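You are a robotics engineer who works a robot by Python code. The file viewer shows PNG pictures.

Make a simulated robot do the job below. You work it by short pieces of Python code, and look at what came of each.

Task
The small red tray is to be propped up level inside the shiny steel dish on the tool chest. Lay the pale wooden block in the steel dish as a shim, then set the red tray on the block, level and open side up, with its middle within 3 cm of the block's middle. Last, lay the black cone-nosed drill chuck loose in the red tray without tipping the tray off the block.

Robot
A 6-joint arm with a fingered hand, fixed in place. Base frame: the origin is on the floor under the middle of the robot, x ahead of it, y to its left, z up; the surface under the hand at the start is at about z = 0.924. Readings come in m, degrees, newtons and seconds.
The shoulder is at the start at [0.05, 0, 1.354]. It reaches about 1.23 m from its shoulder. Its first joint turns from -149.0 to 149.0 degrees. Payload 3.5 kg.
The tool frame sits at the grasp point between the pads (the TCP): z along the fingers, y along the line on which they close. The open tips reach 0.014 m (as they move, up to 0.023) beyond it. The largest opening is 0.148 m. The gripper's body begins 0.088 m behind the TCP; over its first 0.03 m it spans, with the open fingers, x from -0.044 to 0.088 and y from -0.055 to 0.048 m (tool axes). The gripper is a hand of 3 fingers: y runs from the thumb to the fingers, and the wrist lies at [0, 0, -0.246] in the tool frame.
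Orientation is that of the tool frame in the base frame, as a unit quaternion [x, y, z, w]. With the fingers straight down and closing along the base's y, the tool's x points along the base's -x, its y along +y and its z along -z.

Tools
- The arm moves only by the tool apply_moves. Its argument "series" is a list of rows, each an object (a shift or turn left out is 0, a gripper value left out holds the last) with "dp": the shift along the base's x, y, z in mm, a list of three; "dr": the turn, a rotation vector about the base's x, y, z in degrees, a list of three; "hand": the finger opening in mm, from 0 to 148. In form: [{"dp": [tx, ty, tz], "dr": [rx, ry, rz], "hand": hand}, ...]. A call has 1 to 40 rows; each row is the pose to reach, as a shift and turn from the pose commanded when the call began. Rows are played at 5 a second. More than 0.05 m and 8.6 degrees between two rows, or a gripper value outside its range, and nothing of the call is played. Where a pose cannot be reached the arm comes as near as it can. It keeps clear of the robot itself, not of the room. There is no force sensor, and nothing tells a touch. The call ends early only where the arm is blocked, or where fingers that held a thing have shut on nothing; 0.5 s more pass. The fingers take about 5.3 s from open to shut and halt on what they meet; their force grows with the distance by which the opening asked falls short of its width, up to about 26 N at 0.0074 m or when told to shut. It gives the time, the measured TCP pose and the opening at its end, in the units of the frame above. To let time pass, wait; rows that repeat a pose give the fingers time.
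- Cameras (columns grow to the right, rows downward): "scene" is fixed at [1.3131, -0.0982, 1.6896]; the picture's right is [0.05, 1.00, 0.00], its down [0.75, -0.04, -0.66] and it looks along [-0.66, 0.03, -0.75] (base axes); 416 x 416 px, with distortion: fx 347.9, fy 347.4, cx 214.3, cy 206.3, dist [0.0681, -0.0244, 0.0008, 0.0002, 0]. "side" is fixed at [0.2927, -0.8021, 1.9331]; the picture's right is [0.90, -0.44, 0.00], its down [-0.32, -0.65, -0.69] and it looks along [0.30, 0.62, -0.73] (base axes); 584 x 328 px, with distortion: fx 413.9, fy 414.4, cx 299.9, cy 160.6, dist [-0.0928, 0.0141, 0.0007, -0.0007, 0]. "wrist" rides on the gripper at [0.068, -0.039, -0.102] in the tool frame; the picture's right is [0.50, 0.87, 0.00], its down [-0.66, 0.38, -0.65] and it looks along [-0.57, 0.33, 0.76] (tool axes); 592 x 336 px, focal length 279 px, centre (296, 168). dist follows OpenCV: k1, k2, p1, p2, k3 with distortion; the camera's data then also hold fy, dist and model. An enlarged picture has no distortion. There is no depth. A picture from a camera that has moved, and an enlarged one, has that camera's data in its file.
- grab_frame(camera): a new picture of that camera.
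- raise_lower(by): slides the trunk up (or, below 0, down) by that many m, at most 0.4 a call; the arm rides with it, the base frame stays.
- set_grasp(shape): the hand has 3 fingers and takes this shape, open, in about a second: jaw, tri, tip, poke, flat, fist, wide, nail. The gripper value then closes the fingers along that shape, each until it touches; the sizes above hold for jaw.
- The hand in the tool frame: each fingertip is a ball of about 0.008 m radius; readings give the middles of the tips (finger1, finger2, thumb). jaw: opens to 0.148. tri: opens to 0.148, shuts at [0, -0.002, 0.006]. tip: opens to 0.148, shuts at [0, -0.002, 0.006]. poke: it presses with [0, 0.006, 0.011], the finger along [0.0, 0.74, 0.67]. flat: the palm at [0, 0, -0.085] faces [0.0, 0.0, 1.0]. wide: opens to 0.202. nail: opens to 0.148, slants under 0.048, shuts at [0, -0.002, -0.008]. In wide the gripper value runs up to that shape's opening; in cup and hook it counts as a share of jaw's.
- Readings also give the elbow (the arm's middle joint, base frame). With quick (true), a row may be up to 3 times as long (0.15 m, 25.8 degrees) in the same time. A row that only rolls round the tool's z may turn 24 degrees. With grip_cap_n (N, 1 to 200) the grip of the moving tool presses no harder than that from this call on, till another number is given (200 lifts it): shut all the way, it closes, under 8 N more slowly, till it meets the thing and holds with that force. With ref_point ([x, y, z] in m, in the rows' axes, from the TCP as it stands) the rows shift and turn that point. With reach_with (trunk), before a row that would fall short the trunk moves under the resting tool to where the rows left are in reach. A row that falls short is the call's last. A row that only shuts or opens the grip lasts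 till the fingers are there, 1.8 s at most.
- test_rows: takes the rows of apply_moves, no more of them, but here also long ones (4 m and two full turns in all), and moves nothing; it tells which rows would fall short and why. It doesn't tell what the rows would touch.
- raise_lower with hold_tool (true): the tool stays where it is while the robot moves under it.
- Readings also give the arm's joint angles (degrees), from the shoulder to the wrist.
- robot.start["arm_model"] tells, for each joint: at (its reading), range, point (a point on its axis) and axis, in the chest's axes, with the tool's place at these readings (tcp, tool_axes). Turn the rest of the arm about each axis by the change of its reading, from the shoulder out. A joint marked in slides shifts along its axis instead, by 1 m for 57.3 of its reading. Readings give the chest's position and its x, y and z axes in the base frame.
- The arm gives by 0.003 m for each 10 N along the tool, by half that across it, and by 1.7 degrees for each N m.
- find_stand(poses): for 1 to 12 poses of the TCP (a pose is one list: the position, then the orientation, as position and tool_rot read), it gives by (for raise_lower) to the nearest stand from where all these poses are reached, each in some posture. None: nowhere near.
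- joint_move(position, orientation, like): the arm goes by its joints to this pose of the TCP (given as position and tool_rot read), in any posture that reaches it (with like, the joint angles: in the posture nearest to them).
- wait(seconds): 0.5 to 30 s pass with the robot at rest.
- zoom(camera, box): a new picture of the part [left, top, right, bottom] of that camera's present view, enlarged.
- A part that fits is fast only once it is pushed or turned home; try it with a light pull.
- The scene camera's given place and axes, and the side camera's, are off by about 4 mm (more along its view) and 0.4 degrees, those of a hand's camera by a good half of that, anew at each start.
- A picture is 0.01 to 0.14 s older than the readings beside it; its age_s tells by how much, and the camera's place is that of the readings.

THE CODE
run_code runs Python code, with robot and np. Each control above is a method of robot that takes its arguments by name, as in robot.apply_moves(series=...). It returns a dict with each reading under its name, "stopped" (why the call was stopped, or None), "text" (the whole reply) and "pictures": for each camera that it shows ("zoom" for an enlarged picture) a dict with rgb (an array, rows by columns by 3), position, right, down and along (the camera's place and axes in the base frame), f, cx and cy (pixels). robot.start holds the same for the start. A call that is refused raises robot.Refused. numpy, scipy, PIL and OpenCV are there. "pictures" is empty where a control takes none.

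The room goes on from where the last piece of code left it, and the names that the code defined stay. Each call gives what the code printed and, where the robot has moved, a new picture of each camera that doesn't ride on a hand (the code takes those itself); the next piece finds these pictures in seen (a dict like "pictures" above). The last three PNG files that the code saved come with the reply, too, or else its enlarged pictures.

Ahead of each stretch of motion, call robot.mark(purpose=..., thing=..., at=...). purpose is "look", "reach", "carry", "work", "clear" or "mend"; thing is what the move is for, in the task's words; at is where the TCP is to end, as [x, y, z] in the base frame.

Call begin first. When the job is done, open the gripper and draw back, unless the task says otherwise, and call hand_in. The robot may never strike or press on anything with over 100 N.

Request:
begin()

```text
The code runs in /workdir/runs/start0.
clock: 0.0
position: [0.6488, 0.3484, 1.108]
tool_rot: [0.0, 1.0, 0.0, -0.001]
width: 0.1478
shape: jaw
fingertips: [[0.0709, 0.0409, 0.0055], [-0.0709, 0.0414, 0.0059], [0.0002, -0.0825, 0.0061]]
joint angles: [-30.2, 0.0, 6.8, 7.6, 0.0, -90.0, -59.8]
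elbow: [0.5646, 0.2985, 1.3536]
trunk travel left (down, up): [-0.869, 0.101]
chest position: [-0.0004, 0.0003, 1.3548]
chest axes: [[1.0, 0.0, 0.0], [0.0, 1.0, -0.0001], [0.0, 0.0001, 1.0]]
at 0 s; pictures: scene, side
```

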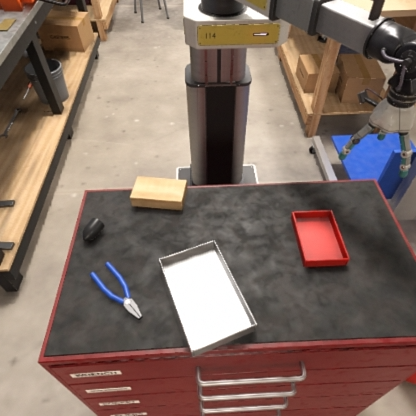

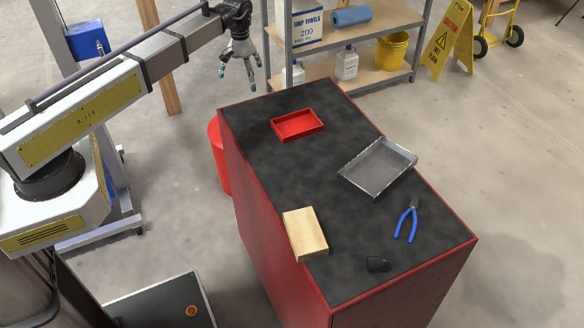

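```python
from PIL import Image
import cv2, json
print(robot.start.keys())
print(robot.start['arm_model'])
for k,v in robot.start['pictures'].items():
    print(k,{a:(b if a!='rgb' else b.shape) for a,b in v.items()})
Z={}
def zoom(name,cam,box):
    r=robot.zoom(camera=cam,box=box)
    p=r['pictures']['zoom']; Z[name]=p
    Image.fromarray(p['rgb']).save(name+'.png')
    print(name,{a:(b if a!='rgb' else b.shape) for a,b in p.items()})
    return p
zoom('sc_block','scene',[120,160,200,240])
zoom('sc_dish','scene',[145,230,275,360])
zoom('sc_tray','scene',[280,198,360,278])
```

```text
dict_keys(['stopped', 'text', 'clock', 'position', 'tool_rot', 'width', 'shape', 'fingertips', 'joint angles', 'elbow', 'trunk travel left (down, up)', 'chest position', 'chest axes', 'pictures', 'arm_model'])
{'at': [-30.18, 0.0, 6.83, 7.6, 0.0, -90.0, -59.82], 'range': [[-147.0, 147.0], [0.0, 0.0], [0.0, 16.0], [0.0, 16.0], [-164.0, 164.0], [-115.0, 115.0], [-172.0, 172.0]], 'point': [[0.05, -0.0001, -0.1099], [0.05, -0.0002, 0.0001], [0.4297, 0.2207, 0.0001], [0.5617, 0.2974, 0.0001], [0.5617, 0.2974, 0.0001], [0.6481, 0.3477, 0.0001], [0.6481, 0.3477, -0.0649]], 'axis': [[0.0, 0.0001, -1.0], [0.0, 0.0, 0.0], [0.8645, 0.5027, 0.0001], [0.8645, 0.5027, 0.0001], [0.8645, 0.5027, 0.0001], [0.5027, -0.8644, 0.0], [0.0, 0.0001, -1.0]], 'slides': [False, False, True, True, False, False, False], 'tcp': [0.6481, 0.3477, -0.2456], 'tool_axes': [[-1.0, 0.0, 0.0], [0.0, 1.0, 0.0001], [0.0, 0.0001, -1.0]]}
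scene {'position': array([ 1.3131, -0.0982,  1.6896]), 'right': array([0.0526, 0.9986, 0.    ]), 'down': array([ 0.7507, -0.0396, -0.6594]), 'along': array([-0.6585,  0.0347, -0.7518]), 'f': 347.9, 'cx': 214.3, 'cy': 206.3, 'fy': 347.4, 'dist': array([ 0.0681, -0.0244,  0.0008,  0.0002,  0.    ]), 'model': 'radial', 'age_s': 0.106, 'rgb': (416, 416, 3)}
wrist {'position': array([0.5793, 0.3082, 1.2103]), 'right': array([-0.4996,  0.8662, -0.0009]), 'down': array([0.6555, 0.3789, 0.6532]), 'along': array([ 0.5663,  0.3258, -0.7571]), 'f': 278.7, 'cx': 296.0, 'cy': 168.0, 'age_s': 0.105, 'rgb': (336, 592, 3)}
side {'position': array([ 0.2927, -0.8021,  1.9331]), 'right': array([ 0.8988, -0.4384,  0.    ]), 'down': array([-0.3188, -0.6536, -0.6864]), 'along': array([ 0.3009,  0.6169, -0.7272]), 'f': 413.9, 'cx': 299.9, 'cy': 160.6, 'fy': 414.4, 'dist': array([-0.0928,  0.0141,  0.0007, -0.0007,  0.    ]), 'model': 'radial', 'age_s': 0.084, 'rgb': (328, 584, 3)}
sc_block {'position': array([ 1.3131, -0.0982,  1.6896]), 'right': array([0.0526, 0.9986, 0.    ]), 'down': array([ 0.7507, -0.0396, -0.6594]), 'along': array([-0.6585,  0.0347, -0.7518]), 'f': 1808.2, 'cx': 489.1, 'cy': 240.5, 'age_s': 0.106, 'rgb': (416, 416, 3)}
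sc_dish {'position': array([ 1.3131, -0.0982,  1.6896]), 'right': array([0.0526, 0.9986, 0.    ]), 'down': array([ 0.7507, -0.0396, -0.6594]), 'along': array([-0.6585,  0.0347, -0.7518]), 'f': 1116.3, 'cx': 221.7, 'cy': -73.7, 'age_s': 0.106, 'rgb': (416, 416, 3)}
sc_tray {'position': array([ 1.3131, -0.0982,  1.6896]), 'right': array([0.0526, 0.9986, 0.    ]), 'down': array([ 0.7507, -0.0396, -0.6594]), 'along': array([-0.6585,  0.0347, -0.7518]), 'f': 1815.6, 'cx': -338.4, 'cy': 43.4, 'age_s': 0.106, 'rgb': (416, 416, 3)}
at 0 s; pictures: sc_block.png, sc_dish.png, sc_tray.png
```

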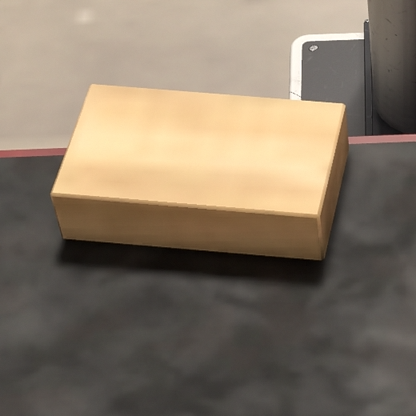

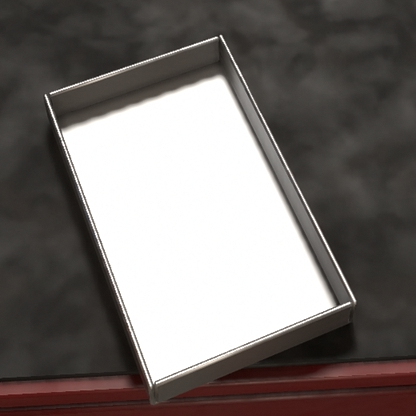

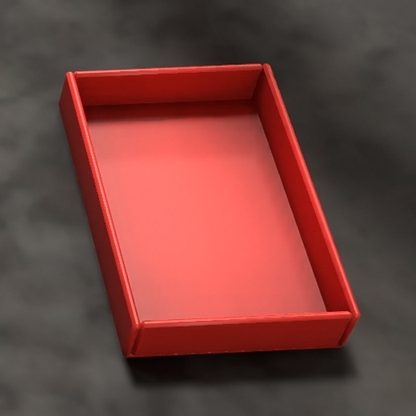

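```python
zoom('sd_block','side',[250,200,360,270])
zoom('sd_dish','side',[315,130,440,205])
zoom('sd_tray','side',[250,98,347,152])
```

```text
sd_block {'position': array([ 0.2927, -0.8021,  1.9331]), 'right': array([ 0.8988, -0.4384,  0.    ]), 'down': array([-0.3188, -0.6536, -0.6864]), 'along': array([ 0.3009,  0.6169, -0.7272]), 'f': 1915.0, 'cx': 267.9, 'cy': -182.3, 'age_s': 0.084, 'rgb': (327, 584, 3)}
sd_dish {'position': array([ 0.2927, -0.8021,  1.9331]), 'right': array([ 0.8988, -0.4384,  0.    ]), 'down': array([-0.3188, -0.6536, -0.6864]), 'along': array([ 0.3009,  0.6169, -0.7272]), 'f': 1788.3, 'cx': -47.2, 'cy': 133.5, 'age_s': 0.084, 'rgb': (327, 584, 3)}
sd_tray {'position': array([ 0.2927, -0.8021,  1.9331]), 'right': array([ 0.8988, -0.4384,  0.    ]), 'down': array([-0.3188, -0.6536, -0.6864]), 'along': array([ 0.3009,  0.6169, -0.7272]), 'f': 2482.5, 'cx': 300.3, 'cy': 377.6, 'age_s': 0.084, 'rgb': (327, 584, 3)}
at 0 s; pictures: sd_block.png, sd_dish.png, sd_tray.png
```

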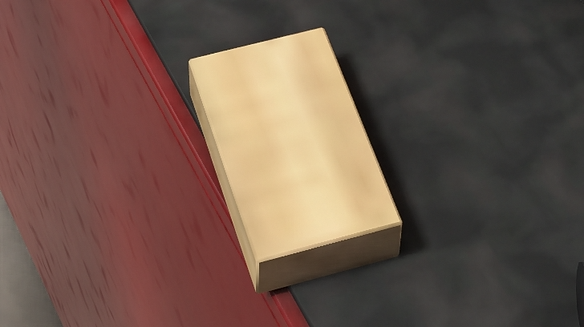

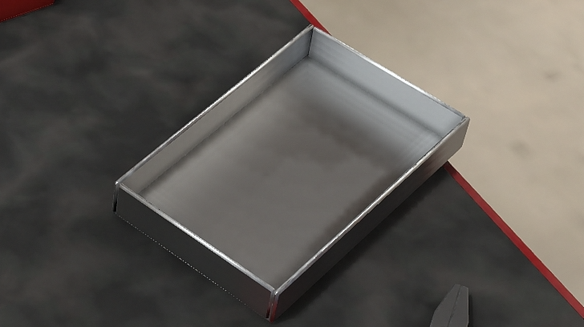

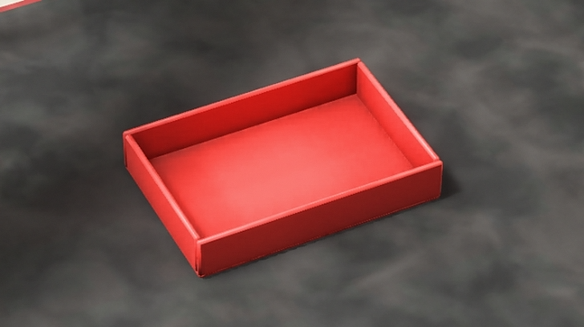

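```python
zoom('sc_chuck','scene',[65,200,125,260])
zoom('sd_chuck','side',[340,243,415,285])
Image.fromarray(robot.start['pictures']['wrist']['rgb']).save('w0.png')
```

```text
sc_chuck {'position': array([ 1.3131, -0.0982,  1.6896]), 'right': array([0.0526, 0.9986, 0.    ]), 'down': array([ 0.7507, -0.0396, -0.6594]), 'along': array([-0.6585,  0.0347, -0.7518]), 'f': 2423.3, 'cx': 1031.2, 'cy': 43.9, 'age_s': 0.106, 'rgb': (416, 416, 3)}
sd_chuck {'position': array([ 0.2927, -0.8021,  1.9331]), 'right': array([ 0.8988, -0.4384,  0.    ]), 'down': array([-0.3188, -0.6536, -0.6864]), 'along': array([ 0.3009,  0.6169, -0.7272]), 'f': 3114.2, 'cx': -299.9, 'cy': -622.3, 'age_s': 0.084, 'rgb': (327, 584, 3)}
at 0 s; pictures: sc_chuck.png, sd_chuck.png, w0.png
```

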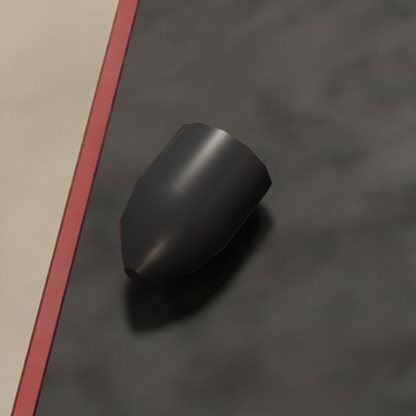

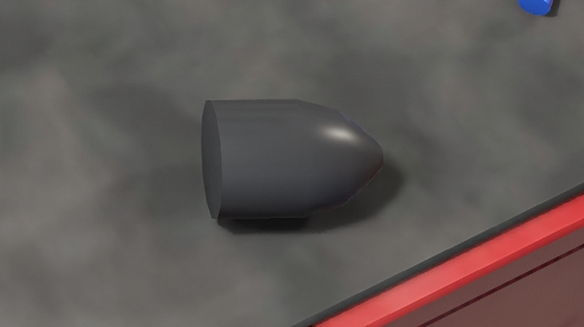

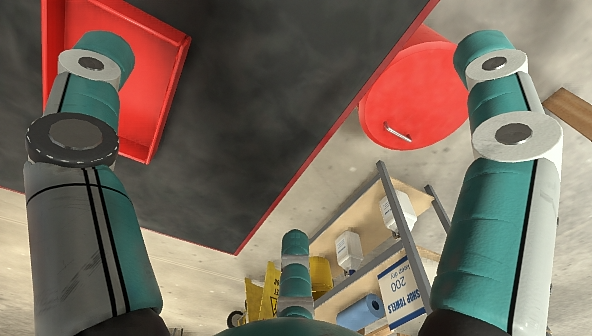

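```python
np.set_printoptions(precision=4,suppress=True)
def ray(p,uv):
    u,v=uv
    if 'dist' in p:
        K=np.array([[p['f'],0,p['cx']],[0,p.get('fy',p['f']),p['cy']],[0,0,1]])
        x,y=cv2.undistortPoints(np.array([[[u,v]]],float),K,np.array(p['dist']))[0,0]
    else:
        x=(u-p['cx'])/p['f']; y=(v-p['cy'])/p['f']
    d=p['along']+x*p['right']+y*p['down']
    return np.array(p['position']),d/np.linalg.norm(d)
def tri(*obs):
    A=np.zeros((3,3));b=np.zeros(3);R=[]
    for p,uv in obs:
        o,d=ray(p,uv);M=np.eye(3)-np.outer(d,d);A+=M;b+=M@o;R.append((o,M))
    X=np.linalg.solve(A,b)
    return X,[round(float(np.linalg.norm(M@(X-o))),4) for o,M in R]
def onz(p,uv,z):
    o,d=ray(p,uv);return o+d*(z-o[2])/d[2]
def proj(p,X):
    d=np.array(X)-p['position'];x=d@p['right']/(d@p['along']);y=d@p['down']/(d@p['along'])
    if 'dist' in p:
        k1,k2,p1,p2,k3=p['dist'];r2=x*x+y*y;s=1+k1*r2+k2*r2*r2
        x,y=x*s+2*p1*x*y+p2*(r2+2*x*x),y*s+p1*(r2+2*y*y)+2*p2*x*y
    return np.array([p['cx']+p['f']*x,p['cy']+p.get('fy',p['f'])*y])
sets={'block':('sc_block','sd_block',[((91,84),(259,262)),((346,103),(189,59)),((318,216),(323,27)),((51,194),(402,223)),((63,238),(399,255))]),
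'dish':('sc_dish','sd_dish',[((47,95),(275,292)),((221,36),(117,183)),((355,303),(312,26)),((152,387),(468,118))]),
'tray':('sc_tray','sd_tray',[((68,72),(199,241)),((268,64),(124,133)),((359,315),(359,59)),((135,325),(442,162)),((128,357),(440,197))])}
C={}
for n,(a,b,L) in sets.items():
    P=[]
    for ua,ub in L:
        X,e=tri((Z[a],ua),(Z[b],ub));P.append(X);print(n,X,e)
    P=np.array(P);C[n]=P
    print(' centre',P[:4].mean(0),'sides',[round(np.linalg.norm(P[i]-P[(i+1)%4]),4) for i in range(4)],'ang',[round(np.degrees(np.arctan2(*(P[(i+1)%4]-P[i])[[1,0]])),1) for i in range(4)])
print(tri((Z['sc_chuck'],(131,273)),(Z['sd_chuck'],(383,158))))
S=robot.start['pictures']
for a,b in [((86,190),(331,311)),((376,180),(217,109)),((40,359),(478,239))]:
    print(tri((S['scene'],a),(S['side'],b)))
```

```text
block [ 0.5381 -0.2889  0.9579] [0.0009, 0.0009]
block [ 0.5612 -0.1406  0.9575] [0.001, 0.001]
block [ 0.6482 -0.1555  0.9575] [0.0014, 0.0014]
block [ 0.6245 -0.3026  0.9578] [0.0012, 0.0012]
block [ 0.6247 -0.3024  0.9214] [0.0013, 0.0013]
 centre [ 0.593  -0.2219  0.9577] sides [np.float64(0.1501), np.float64(0.0882), np.float64(0.149), np.float64(0.0874)] ang [np.float64(81.2), np.float64(-9.8), np.float64(-99.1), np.float64(171.0)]
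dish [ 0.8336 -0.2071  0.9535] [0.0017, 0.0017]
dish [ 0.7849 -0.07    0.9533] [0.0012, 0.0012]
dish [1.0098 0.0097 0.951 ] [0.0015, 0.0015]
dish [ 1.0586 -0.1286  0.9521] [0.0016, 0.0016]
 centre [ 0.9217 -0.099   0.9525] sides [np.float64(0.1455), np.float64(0.2386), np.float64(0.1466), np.float64(0.2383)] ang [np.float64(109.6), np.float64(19.5), np.float64(-70.5), np.float64(-160.8)]
tray [0.6951 0.1534 0.9491] [0.0014, 0.0014]
tray [0.6941 0.2621 0.9471] [0.0006, 0.0006]
tray [0.8531 0.2627 0.9466] [0.0006, 0.0006]
tray [0.8535 0.1538 0.9479] [0.0011, 0.0011]
tray [0.8539 0.1555 0.9188] [0.0005, 0.0005]
 centre [0.7739 0.208  0.9477] sides [np.float64(0.1087), np.float64(0.159), np.float64(0.1089), np.float64(0.1584)] ang [np.float64(90.5), np.float64(0.2), np.float64(-89.8), np.float64(-179.9)]
(array([ 0.7545, -0.4096,  0.9415]), [0.0013, 0.0013])
(array([ 0.5535, -0.4479,  0.9215]), [0.0005, 0.0005])
(array([0.5475, 0.4513, 0.9113]), [0.0004, 0.0004])
(array([ 1.0425, -0.4498,  0.917 ]), [0.0002, 0.0002])
at 0 s; pictures: none, as the robot has not moved
```

```python
zoom('sc_hand','scene',[326,90,416,180])
zoom('sd_hand','side',[170,15,310,100])
r=robot.test_rows(series=[{"dp":[-40,-570,-80],"dr":[0,0,-99]},{"dp":[-40,-570,-160],"dr":[0,0,-99]}])
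print(r['text'])
from scipy.spatial.transform import Rotation as Rot
def Rtool(phi):
    a=np.radians(phi);y=np.array([np.cos(a),np.sin(a),0]);z=np.array([0,0,-1.]);return Rot.from_matrix(np.c_[np.cross(y,z),y,z])
print(Rtool(90).as_quat())
r=robot.find_stand(poses=[[0.61,-0.225,0.945]+list(Rtool(-9).as_quat()),[0.92,-0.11,0.945]+list(Rtool(-70).as_quat()),[0.92,-0.11,1.05]+list(Rtool(-70).as_quat())])
print(r['text'])
```

```text
sc_hand {'position': array([ 1.3131, -0.0982,  1.6896]), 'right': array([0.0526, 0.9986, 0.    ]), 'down': array([ 0.7507, -0.0396, -0.6594]), 'along': array([-0.6585,  0.0347, -0.7518]), 'f': 1622.8, 'cx': -510.7, 'cy': 536.7, 'age_s': 0.106, 'rgb': (416, 416, 3)}
sd_hand {'position': array([ 0.2927, -0.8021,  1.9331]), 'right': array([ 0.8988, -0.4384,  0.    ]), 'down': array([-0.3188, -0.6536, -0.6864]), 'along': array([ 0.3009,  0.6169, -0.7272]), 'f': 1540.0, 'cx': 519.5, 'cy': 552.8, 'age_s': 0.084, 'rgb': (327, 584, 3)}
would fall short: row 1, 2 (row 1: the arm can't take that pose from this posture; short by 0.565 m and 97.0 degrees; no clear posture reaches the last pose from here; with reach_with the robot looks for a place from which the rows are in reach)
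fingertips at the last pose, as now bent (base frame): [[0.66, -0.158, 0.942], [0.638, -0.299, 0.942], [0.527, -0.209, 0.942]]
[0. 1. 0. 0.]
by: None
at 0 s; pictures: scene, side, sc_hand.png, sd_hand.png
```

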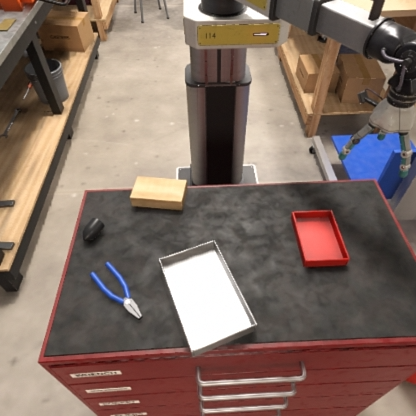

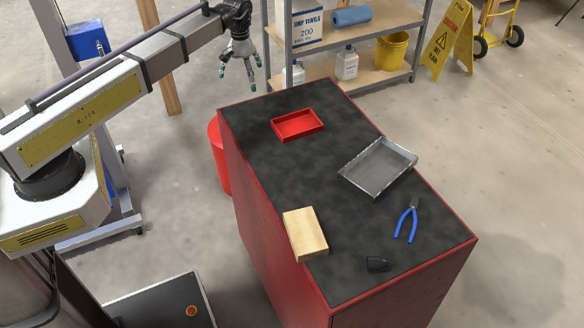

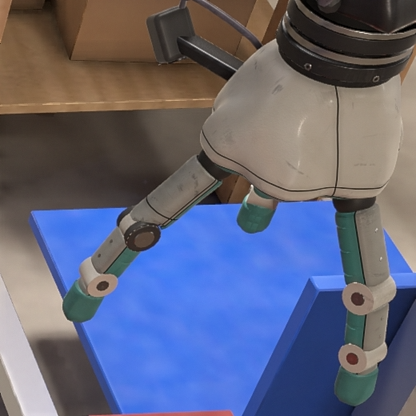

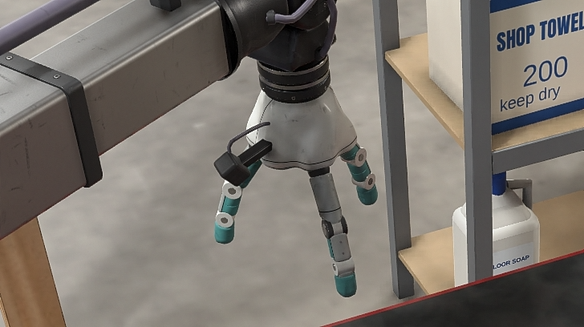

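```python
for dz in [0,-10,-20,-30,-40,-50,-60,-80,20,40,60]:
    r=robot.test_rows(series=[{"dp":[-40,-570,dz],"dr":[0,0,-99]}])
    print(dz,r['text'].split('\n')[0])
for dz in [-10,-30,-50,-80,-160]:
    r=robot.test_rows(series=[{"dp":[0,0,dz]}])
    print(dz,r['text'].split('\n')[0])
try:
    r=robot.test_rows(series=[{"dp":[-40,-570,-80],"dr":[0,0,-99]},{"dp":[-40,-570,-160],"dr":[0,0,-99]}],reach_with='trunk');print(r['text'])
except Exception as e: print('E',e)
for P,phi in [([0.61,-0.225,0.945],-9),([0.92,-0.11,0.945],-70),([0.92,-0.11,1.05],-70)]:
    print(robot.find_stand(poses=[P+list(Rtool(phi).as_quat())])['text'])
print([a for a in dir(robot) if not a.startswith('_')])
```

```text
0 every row is in reach
-10 would fall short: row 1 (row 1: the arm can't take that pose from this posture; short by 0.44 m and 76.0 degrees; no clear posture reaches the last pose from here; with reach_with the robot looks for a place from which the rows are in reach)
-20 would fall short: row 1 (row 1: the arm can't take that pose from this posture; short by 0.5 m and 86.0 degrees; no clear posture reaches the last pose from here; with reach_with the robot looks for a place from which the rows are in reach)
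-30 would fall short: row 1 (row 1: the arm can't take that pose from this posture; short by 0.525 m and 90.0 degrees; no clear posture reaches the last pose from here; with reach_with the robot looks for a place from which the rows are in reach)
-40 would fall short: row 1 (row 1: the arm can't take that pose from this posture; short by 0.537 m and 93.0 degrees; no clear posture reaches the last pose from here; with reach_with the robot looks for a place from which the rows are in reach)
-50 would fall short: row 1 (row 1: the arm can't take that pose from this posture; short by 0.55 m and 95.0 degrees; the last pose is in reach with the trunk moved by -0.05 m; with reach_with the robot looks for a place from which the rows are in reach)
-60 would fall short: row 1 (row 1: the arm can't take that pose from this posture; short by 0.551 m and 95.0 degrees; no clear posture reaches the last pose from here; with reach_with the robot looks for a place from which the rows are in reach)
-80 would fall short: row 1 (row 1: the arm can't take that pose from this posture; short by 0.565 m and 97.0 degrees; no clear posture reaches the last pose from here; with reach_with the robot looks for a place from which the rows are in reach)
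20 would fall short: row 1 (row 1: the arm can't take that pose from this posture; short by 0.512 m and 88.0 degrees; no clear posture reaches the last pose from here; with reach_with the robot looks for a place from which the rows are in reach)
40 would fall short: row 1 (row 1: the arm can't take that pose from this posture; short by 0.549 m and 95.0 degrees; no clear posture reaches the last pose from here; with reach_with the robot looks for a place from which the rows are in reach)
60 would fall short: row 1 (row 1: the arm can't take that pose from this posture; short by 0.561 m and 97.0 degrees; no clear posture reaches the last pose from here; with reach_with the robot looks for a place from which the rows are in reach)
-10 would fall short: row 1 (row 1: the arm can't take that pose from this posture; short by 0.01 m and 0.0 degrees; no clear posture reaches the last pose from here; with reach_with the robot looks for a place from which the rows are in reach)
-30 would fall short: row 1 (row 1: the arm can't take that pose from this posture; short by 0.03 m and 0.0 degrees; no clear posture reaches the last pose from here; with reach_with the robot looks for a place from which the rows are in reach)
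-50 would fall short: row 1 (row 1: the arm can't take that pose from this posture; short by 0.05 m and 0.0 degrees; the last pose is in reach with the trunk moved by -0.05 m; with reach_with the robot looks for a place from which the rows are in reach)
-80 would fall short: row 1 (row 1: the arm can't take that pose from this posture; short by 0.08 m and 0.0 degrees; no clear posture reaches the last pose from here; with reach_with the robot looks for a place from which the rows are in reach)
-160 would fall short: row 1 (row 1: the arm can't take that pose from this posture; short by 0.16 m and 0.0 degrees; no clear posture reaches the last pose from here; with reach_with the robot looks for a place from which the rows are in reach)
would fall short: row 1, 2 (row 1: the arm can't take that pose from this posture; short by 0.565 m and 97.0 degrees; no clear posture reaches the last pose from here; with reach_with the robot looks for a place from which the rows are in reach)
fingertips at the last pose, as now bent (base frame): [[0.66, -0.158, 0.942], [0.638, -0.299, 0.942], [0.527, -0.209, 0.942]]
by: None
by: None
by: None
['Refused', 'start']
at 0 s; pictures: scene, side
```

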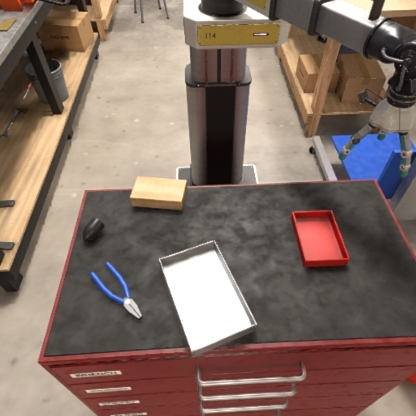

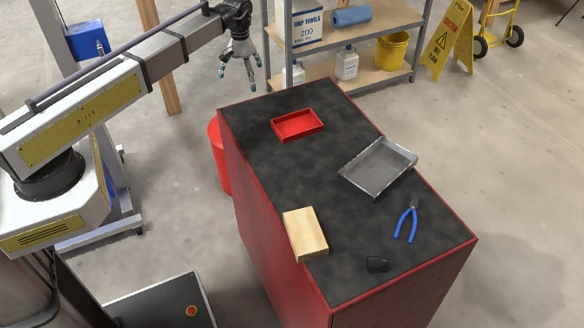

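```python
def tips(r):
    R=Rot.from_quat(r['tool_rot']);return np.array(r['position'])+R.apply(np.array(r['fingertips']))
def draw(p,name,pts=(),balls=(),polys=(),s=2):
    im=cv2.resize(np.ascontiguousarray(p['rgb']),None,fx=s,fy=s,interpolation=cv2.INTER_CUBIC)
    q=lambda X:tuple(int(round(v)) for v in (proj(p,X)+0.5)*s-0.5)
    for X in pts: cv2.drawMarker(im,q(X),(0,255,0),cv2.MARKER_CROSS,10,1)
    for X in balls:
        rad=0.008*p['f']/((np.array(X)-p['position'])@p['along'])*s
        cv2.circle(im,q(X),int(rad),(255,0,255),1)
    for P in polys:
        for i in range(len(P)): cv2.line(im,q(P[i]),q(P[(i+1)%len(P)]),(0,255,255),1)
    Image.fromarray(im).save(name+'.png')
T0=tips(robot.start);print(T0)
draw(Z['sc_hand'],'a',balls=T0);draw(Z['sd_hand'],'b',balls=T0)
draw(S['wrist'],'c',balls=T0,polys=[C['tray'][:4]])
```

```text
[[0.5779 0.3893 1.1026]
 [0.7197 0.3898 1.102 ]
 [0.6486 0.2659 1.1019]]
at 0 s; pictures: a.png, b.png, c.png
```

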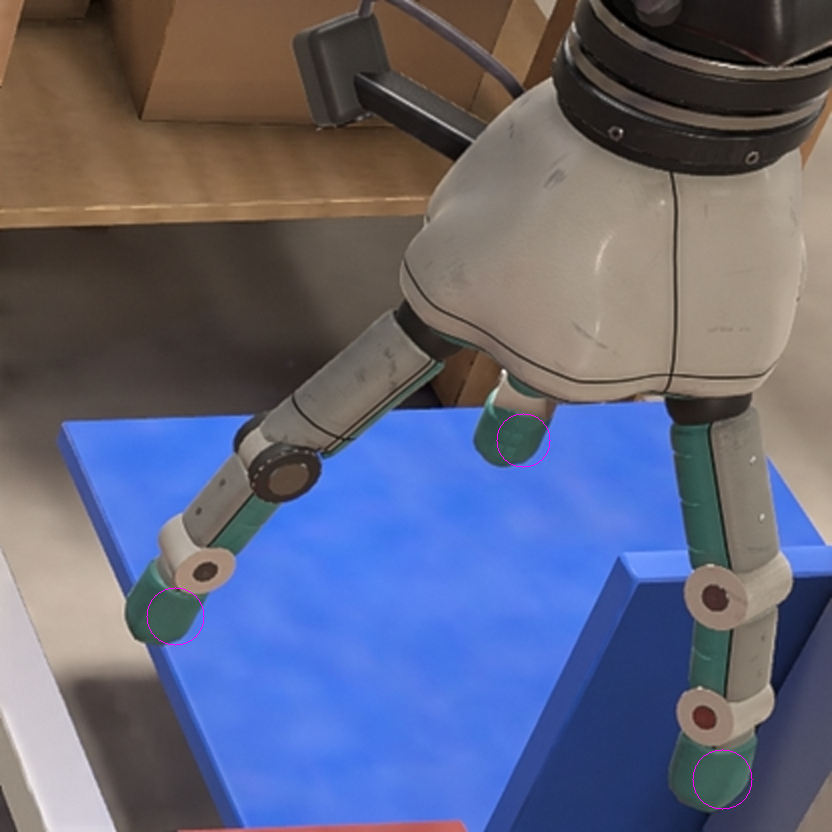

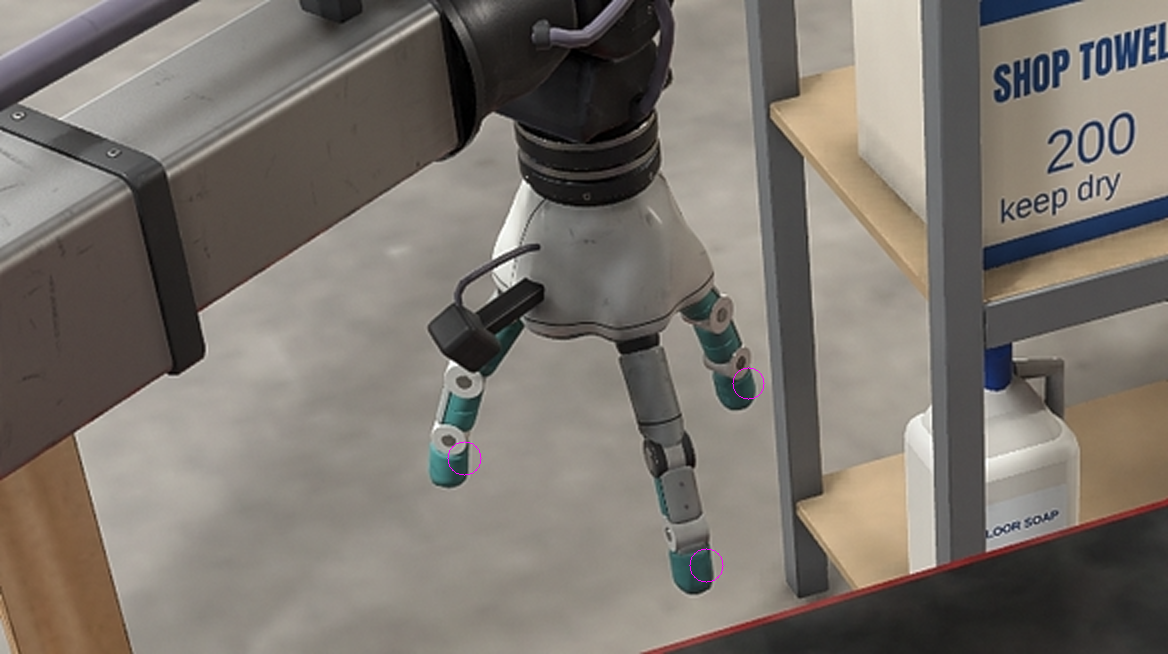

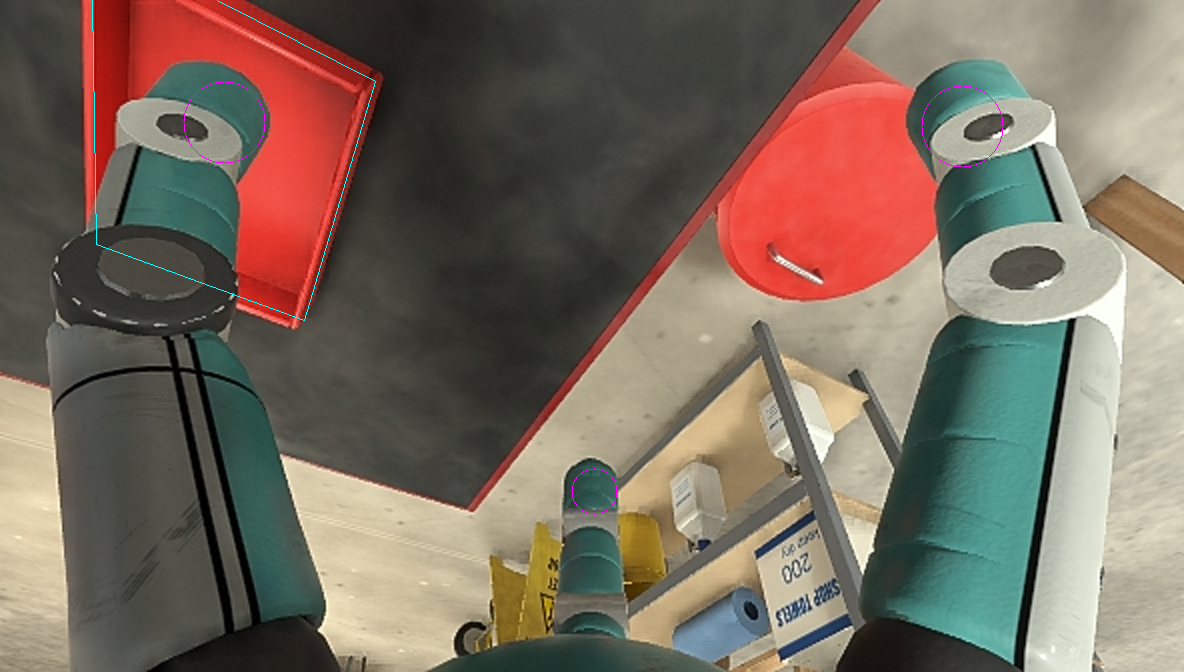

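```python
state={'r':robot.start}
def phi_of(r):
    y=Rot.from_quat(r['tool_rot']).apply([0,1,0]);return np.degrees(np.arctan2(y[1],y[0]))
def show(r):
    state['r']=r
    print('stopped',r['stopped'],'t',r['clock'],'pos',r['position'],'phi %.1f'%phi_of(r),'z-axis',Rot.from_quat(r['tool_rot']).apply([0,0,1]),'w',r['width'],'\n tips',r['fingertips'],'q',r['joint angles'],'chest',r['chest position'])
    return r
def u(phi): return np.array([np.cos(np.radians(phi)),np.sin(np.radians(phi))])
def level_rows(xy,phi,hand=None,vmax=0.046,wmax=7.5,nmin=2):
    r=state['r'];p0=np.array(r['position'][:2]);d=np.array(xy)-p0;da=phi-phi_of(r)
    n=max(nmin,int(np.ceil(max(np.linalg.norm(d)/vmax,abs(da)/wmax)*1.5)))
    rows=[]
    for i in range(1,n+1):
        t=i/n;s=3*t*t-2*t**3
        row={'dp':[float(d[0]*s*1000),float(d[1]*s*1000),0.],'dr':[0.,0.,float(da*s)]}
        if hand is not None: row['hand']=float(hand)
        rows.append(row)
    return rows
def wrist(name):
    p=robot.grab_frame(camera='wrist')['pictures']['wrist'];Z[name]=p;return p
bc=C['block'][:4].mean(0)
g=bc[:2]-0.023*u(81)
rows=level_rows(g,81,hand=136)
print(len(rows),robot.test_rows(series=rows)['text'])
robot.mark(purpose='reach',thing='pale wooden block',at=[float(g[0]),float(g[1]),0.953])
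r=show(robot.apply_moves(series=rows))
p=wrist('w_block1')
draw(p,'a',polys=[C['block'][:4],C['dish'][:4]])
```

```text
20 every row is in reach
fingertips at the last pose, as now bent (base frame): [[0.525, -0.194, 1.102], [0.665, -0.216, 1.102], [0.576, -0.326, 1.102]]
stopped None t 4.4 pos [0.5887, -0.245, 1.109] phi 81.2 z-axis [-0.0002 -0.002  -1.    ] w 0.1357 
 tips [[0.0652, 0.0385, 0.0063], [-0.0646, 0.0382, 0.0055], [-0.0001, -0.0759, 0.0058]] q [24.4, 0.0, 4.0, 4.7, -0.2, -90.0, -105.5] chest [-0.0003, 0.0001, 1.3548]
at 4 s; pictures: scene, side, a.png
```

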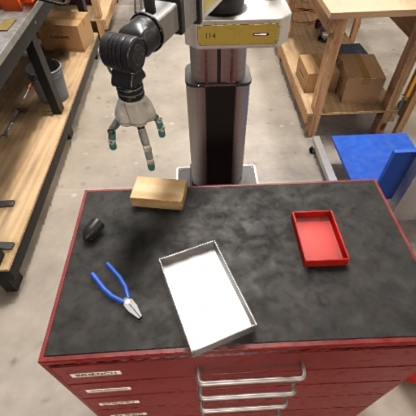

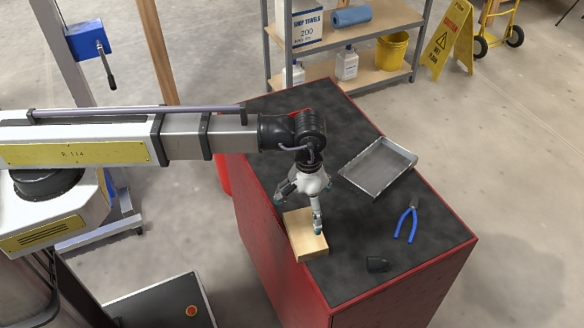

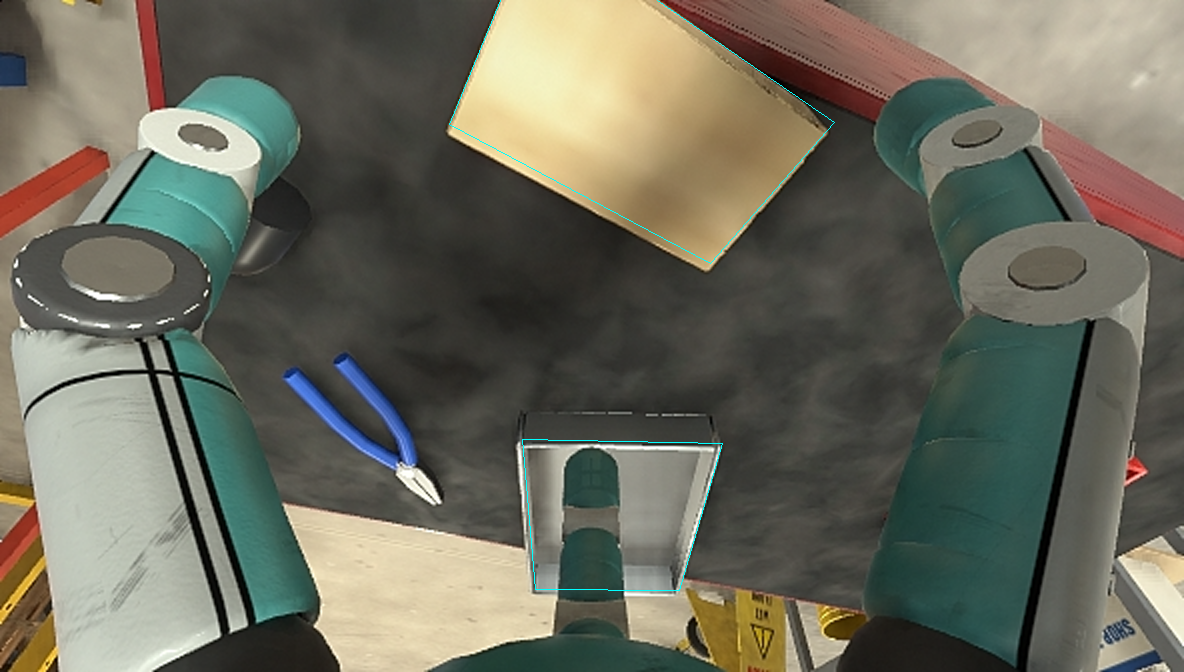

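```python
from scipy.optimize import least_squares
Z['w0']=S['wrist']
h=lambda x,y:((x+0.5)/2-0.5,(y+0.5)/2-0.5)
OBS=[]
for n,(a,b,L) in sets.items():
    for i,(ua,ub) in enumerate(L):
        OBS+= [(f'{n}{i}',a,ua),(f'{n}{i}',b,ub)]
OBS+=[('block1','w_block1',h(829,129)),('block2','w_block1',h(709,271)),('block3','w_block1',h(446,132)),
('dish0','w_block1',h(518,443)),('dish1','w_block1',h(721,445)),('dish2','w_block1',h(680,594)),('dish3','w_block1',h(532,593)),
('tray1','w0',h(381,77)),('tray2','w0',h(298,327))]
def cam_of(k): return 0 if k.startswith('sc') else 1 if k.startswith('sd') else 2
def corr(p,c):
    M=np.c_[p['right'],p['down'],p['along']];M2=M@Rot.from_rotvec(c[3:]).as_matrix()
    q=dict(p);q['position']=p['position']+M@c[:3];q['right'],q['down'],q['along']=M2.T;return q
def BA():
    names=sorted({o[0] for o in OBS})
    X0=np.array([tri(*[(Z[k],uv) for m,k,uv in OBS if m==n])[0] for n in names])
    def res(x):
        c=x[:18].reshape(3,6);X=x[18:].reshape(-1,3);R=[]
        for n,k,uv in OBS: R+=list((proj(corr(Z[k],c[cam_of(k)]),X[names.index(n)])-uv)/(1.5 if cam_of(k)<2 else 0.8))
        for i,s in enumerate([1,1,0.6]): R+=list(c[i]/(s*np.array([.003,.003,.005,.005,.005,.005])))
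        return np.array(R)
    s=least_squares(res,np.r_[np.zeros(18),X0.ravel()],x_scale=0.003)
    print('cost',s.cost,'n',len(s.fun)-len(s.x))
    return s.x[:18].reshape(3,6),dict(zip(names,s.x[18:].reshape(-1,3)))
CC,PT=BA();print(CC)
for k,v in PT.items():print(k,v)
def rect(n):
    P=np.array([PT[f'{n}{i}'] for i in range(4)])
    print(n,'centre',P.mean(0),'sides',np.array([np.linalg.norm(P[i]-P[(i+1)%4]) for i in range(4)]),'ang',np.array([np.degrees(np.arctan2(*(P[(i+1)%4]-P[i])[[1,0]])) for i in range(4)]));return P
for n in sets: rect(n)
ZC=lambda k:corr(Z[k],CC[cam_of(k)])
```

```text
cost 15.311868048163506 n 32
[[ 0.0011 -0.0009  0.0003 -0.0006 -0.0008 -0.0038]
 [ 0.0019 -0.0007 -0.0037 -0.0006 -0.0002 -0.0055]
 [-0.0004 -0.001   0.0001  0.0008  0.002  -0.0018]]
block0 [ 0.5399 -0.2899  0.9577]
block1 [ 0.563  -0.1416  0.958 ]
block2 [ 0.6501 -0.1559  0.9587]
block3 [ 0.6269 -0.3032  0.9584]
block4 [ 0.6268 -0.3031  0.9216]
dish0 [ 0.8354 -0.2077  0.9548]
dish1 [ 0.7858 -0.0699  0.9537]
dish2 [1.0106 0.0103 0.9532]
dish3 [ 1.0601 -0.1282  0.9544]
tray0 [0.6952 0.1528 0.9501]
tray1 [0.6921 0.2628 0.9459]
tray2 [0.8536 0.2616 0.9499]
tray3 [0.8538 0.1535 0.9495]
tray4 [0.8542 0.1553 0.9205]
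block centre [ 0.595  -0.2226  0.9582] sides [0.1501 0.0882 0.1491 0.088 ] ang [ 81.1424  -9.3196 -98.9329 171.2978]
dish centre [ 0.923  -0.0989  0.954 ] sides [0.1465 0.2386 0.147  0.2384] ang [ 109.7864   19.6277  -70.3072 -160.5061]
tray centre [0.7737 0.2077 0.9489] sides [0.1102 0.1615 0.1081 0.1585] ang [  91.6151   -0.4328  -89.9244 -179.7372]
at 4 s; pictures: none, as the robot has not moved
```

```python
bc=np.array([0.595,-0.2226]);g=bc-0.0228*u(81.1)
robot.mark(purpose='reach',thing='pale wooden block',at=[float(g[0]),float(g[1]),0.951])
r=show(robot.raise_lower(by=0.951-1.1087))
p=wrist('w_block2')
B=np.array([PT[f'block{i}'] for i in range(4)])
draw(ZC('w_block2'),'a',polys=[B])
def zq(name,cam,box):
    Z[name]=robot.zoom(camera=cam,box=box)['pictures']['zoom'];return ZC(name)
draw(zq('sc_b2','scene',[115,140,200,225]),'b',polys=[B],balls=tips(r))
draw(zq('sd_b2','side',[240,195,375,275]),'c',polys=[B],balls=tips(r))
```

```text
stopped None t 6.7 pos [0.5887, -0.2448, 0.95] phi 81.2 z-axis [-0.0002 -0.002  -1.    ] w 0.1357 
 tips [[0.0652, 0.0385, 0.0063], [-0.0646, 0.0382, 0.0055], [-0.0001, -0.0759, 0.0058]] q [24.4, 0.0, 4.0, 4.7, -0.2, -90.0, -105.5] chest [0.0001, 0.0002, 1.1967]
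at 7 s; pictures: scene, side, a.png, b.png, c.png
```

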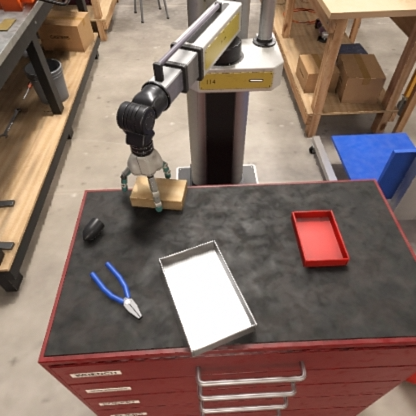

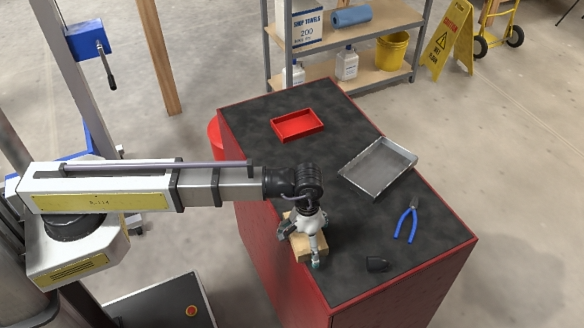

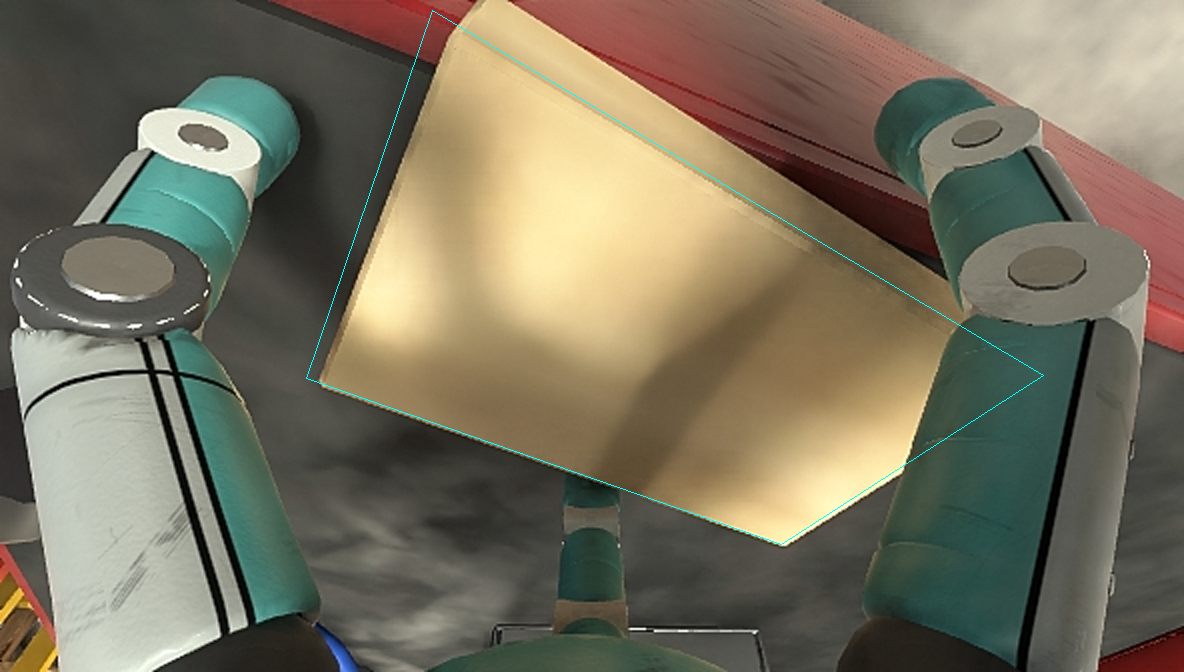

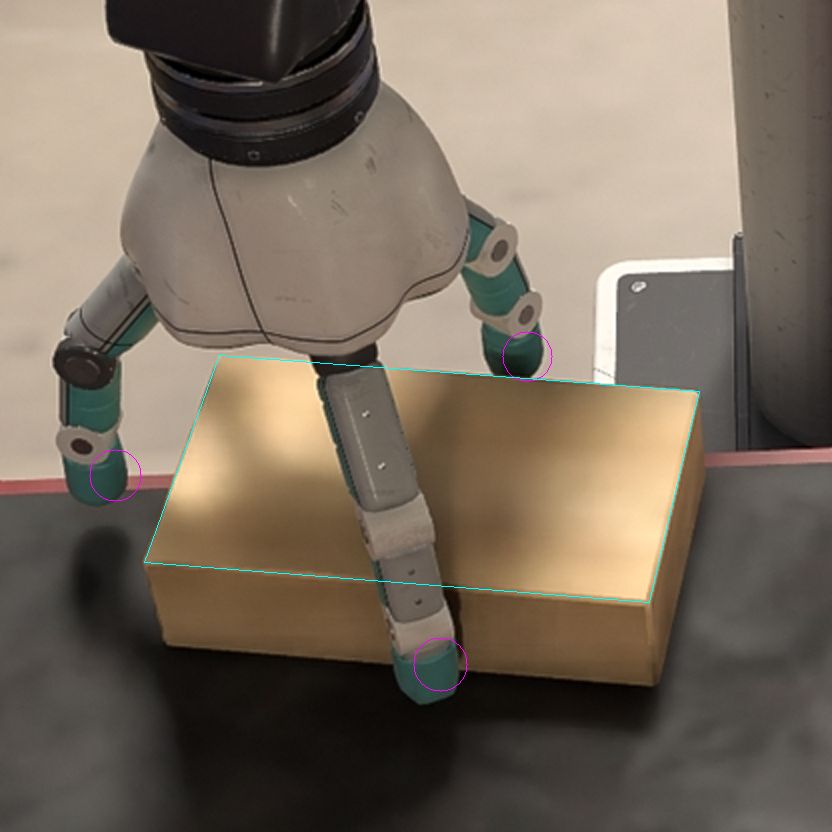

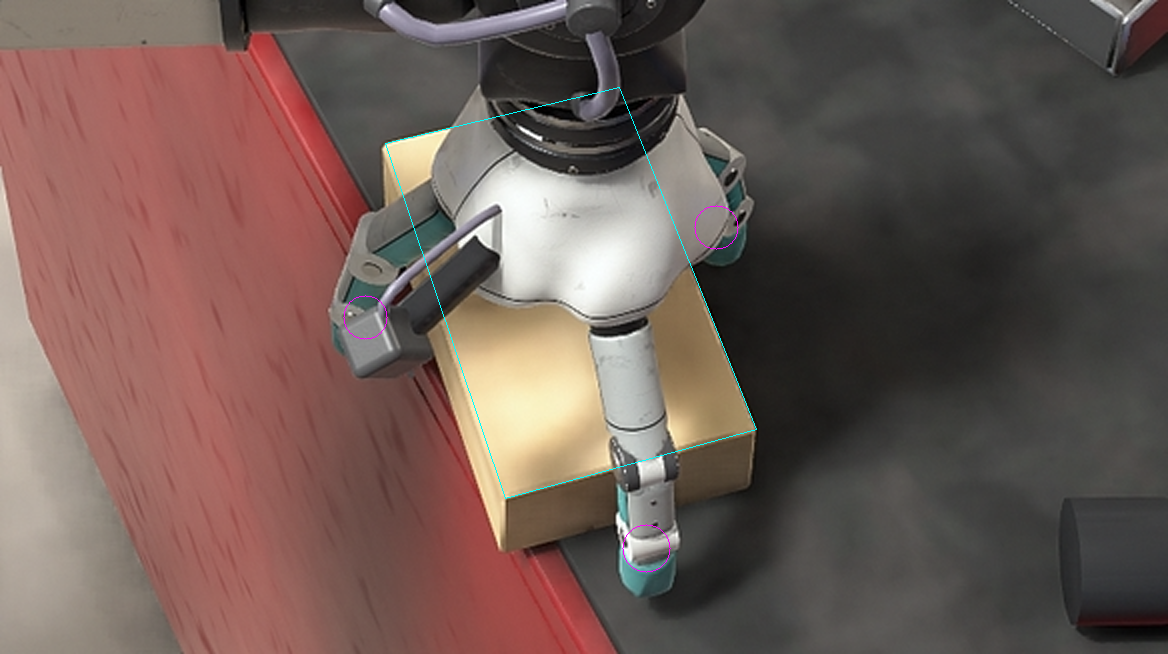

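```python
OBS+=[('block0','w_block2',h(452,38)),('block2','w_block2',h(785,546)),('block3','w_block2',h(319,385))]
CC,PT=BA();print(CC)
for n in sets: rect(n)
print(PT['block4'],PT['tray4'])
B=np.array([PT[f'block{i}'] for i in range(4)]);bc=B.mean(0)[:2]
g=bc-0.0228*u(81.1);print(g)
rows=level_rows(g,81.2,nmin=3)
for row,w in zip(rows,[130,124,118]): row['hand']=w
rows.append(dict(rows[-1],hand=92))
r=show(robot.apply_moves(series=rows,grip_cap_n=16))
p=wrist('w_block3');draw(ZC('w_block3'),'a',polys=[B])
draw(zq('sc_b3','scene',[115,140,200,225]),'b',polys=[B],balls=tips(r))
```

```text
cost 26.868684893693384 n 38
[[ 0.0011 -0.0017  0.0022 -0.0017  0.0013 -0.0058]
 [ 0.0018 -0.0021 -0.0006 -0.0002 -0.0002 -0.0074]
 [-0.0012 -0.0013 -0.0002 -0.0039  0.0071  0.0004]]
block centre [ 0.5965 -0.2201  0.9585] sides [0.1484 0.0884 0.1486 0.0868] ang [ 81.7332  -9.2298 -98.9015 170.6551]
dish centre [ 0.9235 -0.0969  0.9557] sides [0.1463 0.2379 0.1466 0.2377] ang [ 109.812    19.6299  -70.2582 -160.4451]
tray centre [0.7739 0.2091 0.9499] sides [0.1101 0.1612 0.1081 0.1582] ang [  91.8005   -0.38    -89.7529 -179.7298]
[ 0.6284 -0.3003  0.9219] [0.8545 0.1568 0.9219]
[ 0.593  -0.2426]
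stopped None t 8.9 pos [0.594, -0.2444, 0.9498] phi 81.2 z-axis [-0.0023 -0.0038 -1.    ] w 0.0967 
 tips [[0.0485, 0.0262, 0.0064], [-0.0508, 0.0262, 0.0063], [0.0002, -0.0566, 0.0073]] q [24.0, 0.0, 4.1, 4.8, -0.3, -90.0, -105.1] chest [0.0001, 0.0003, 1.1967]
at 9 s; pictures: scene, side, a.png, b.png
```

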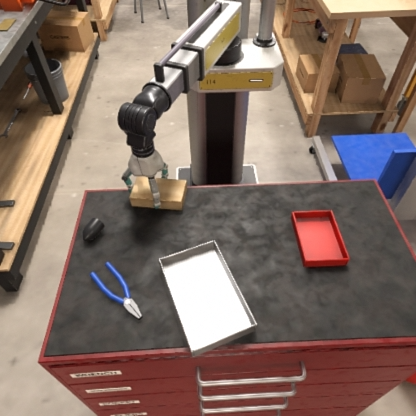

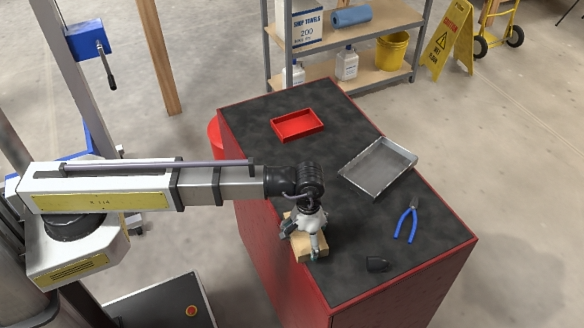

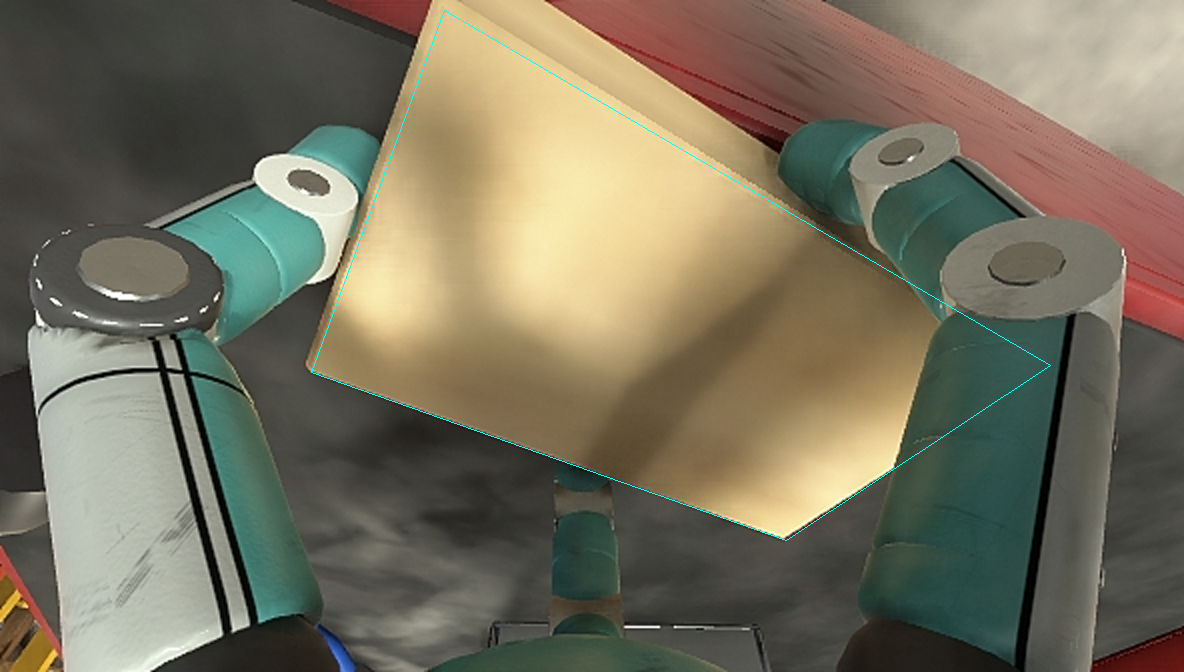

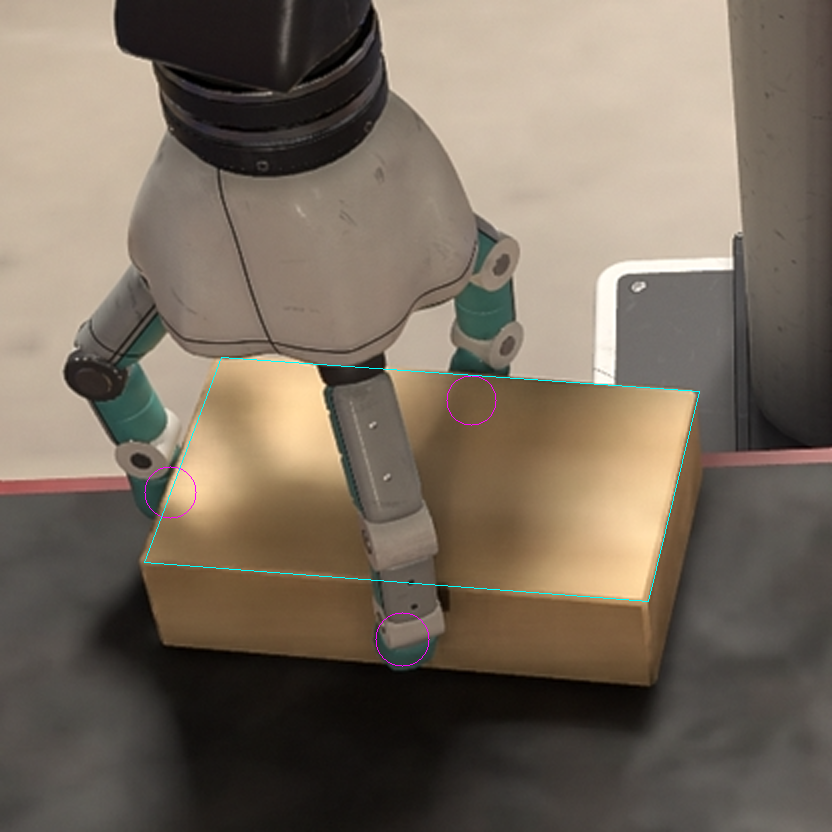

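```python
r_grasp=state['r']
def to_tool(r,X): return Rot.from_quat(r['tool_rot']).inv().apply(np.array(X)-np.array(r['position']))
def to_base(r,X): return Rot.from_quat(r['tool_rot']).apply(np.array(X))+np.array(r['position'])
Bt=to_tool(r_grasp,B);print(Bt,Bt.mean(0))
D=np.array([PT[f'dish{i}'] for i in range(4)]);dc=D.mean(0)[:2]
gd=dc-0.024*u(19.7)
robot.mark(purpose='carry',thing='pale wooden block',at=[float(gd[0]),float(gd[1]),0.953])
r=show(robot.raise_lower(by=0.06))
p=wrist('w_block4');draw(ZC('w_block4'),'a',polys=[to_base(r,Bt),D])
draw(zq('sc_b4','scene',[110,125,205,220]),'b',polys=[to_base(r,Bt)],balls=tips(r))
```

```text
[[ 0.0444 -0.0495 -0.008 ]
 [ 0.0458  0.0989 -0.0084]
 [-0.0426  0.0983 -0.0102]
 [-0.0424 -0.0503 -0.0086]] [ 0.0013  0.0243 -0.0088]
stopped None t 10.1 pos [0.5933, -0.2427, 1.0105] phi 81.1 z-axis [-0.002   0.0002 -1.    ] w 0.0963 
 tips [[0.0485, 0.0262, 0.0064], [-0.0501, 0.0265, 0.0066], [0.0002, -0.0566, 0.0073]] q [24.1, 0.0, 4.1, 4.8, 0.0, -90.1, -105.2] chest [0.001, -0.0007, 1.2573]
at 10 s; pictures: scene, side, a.png, b.png
```

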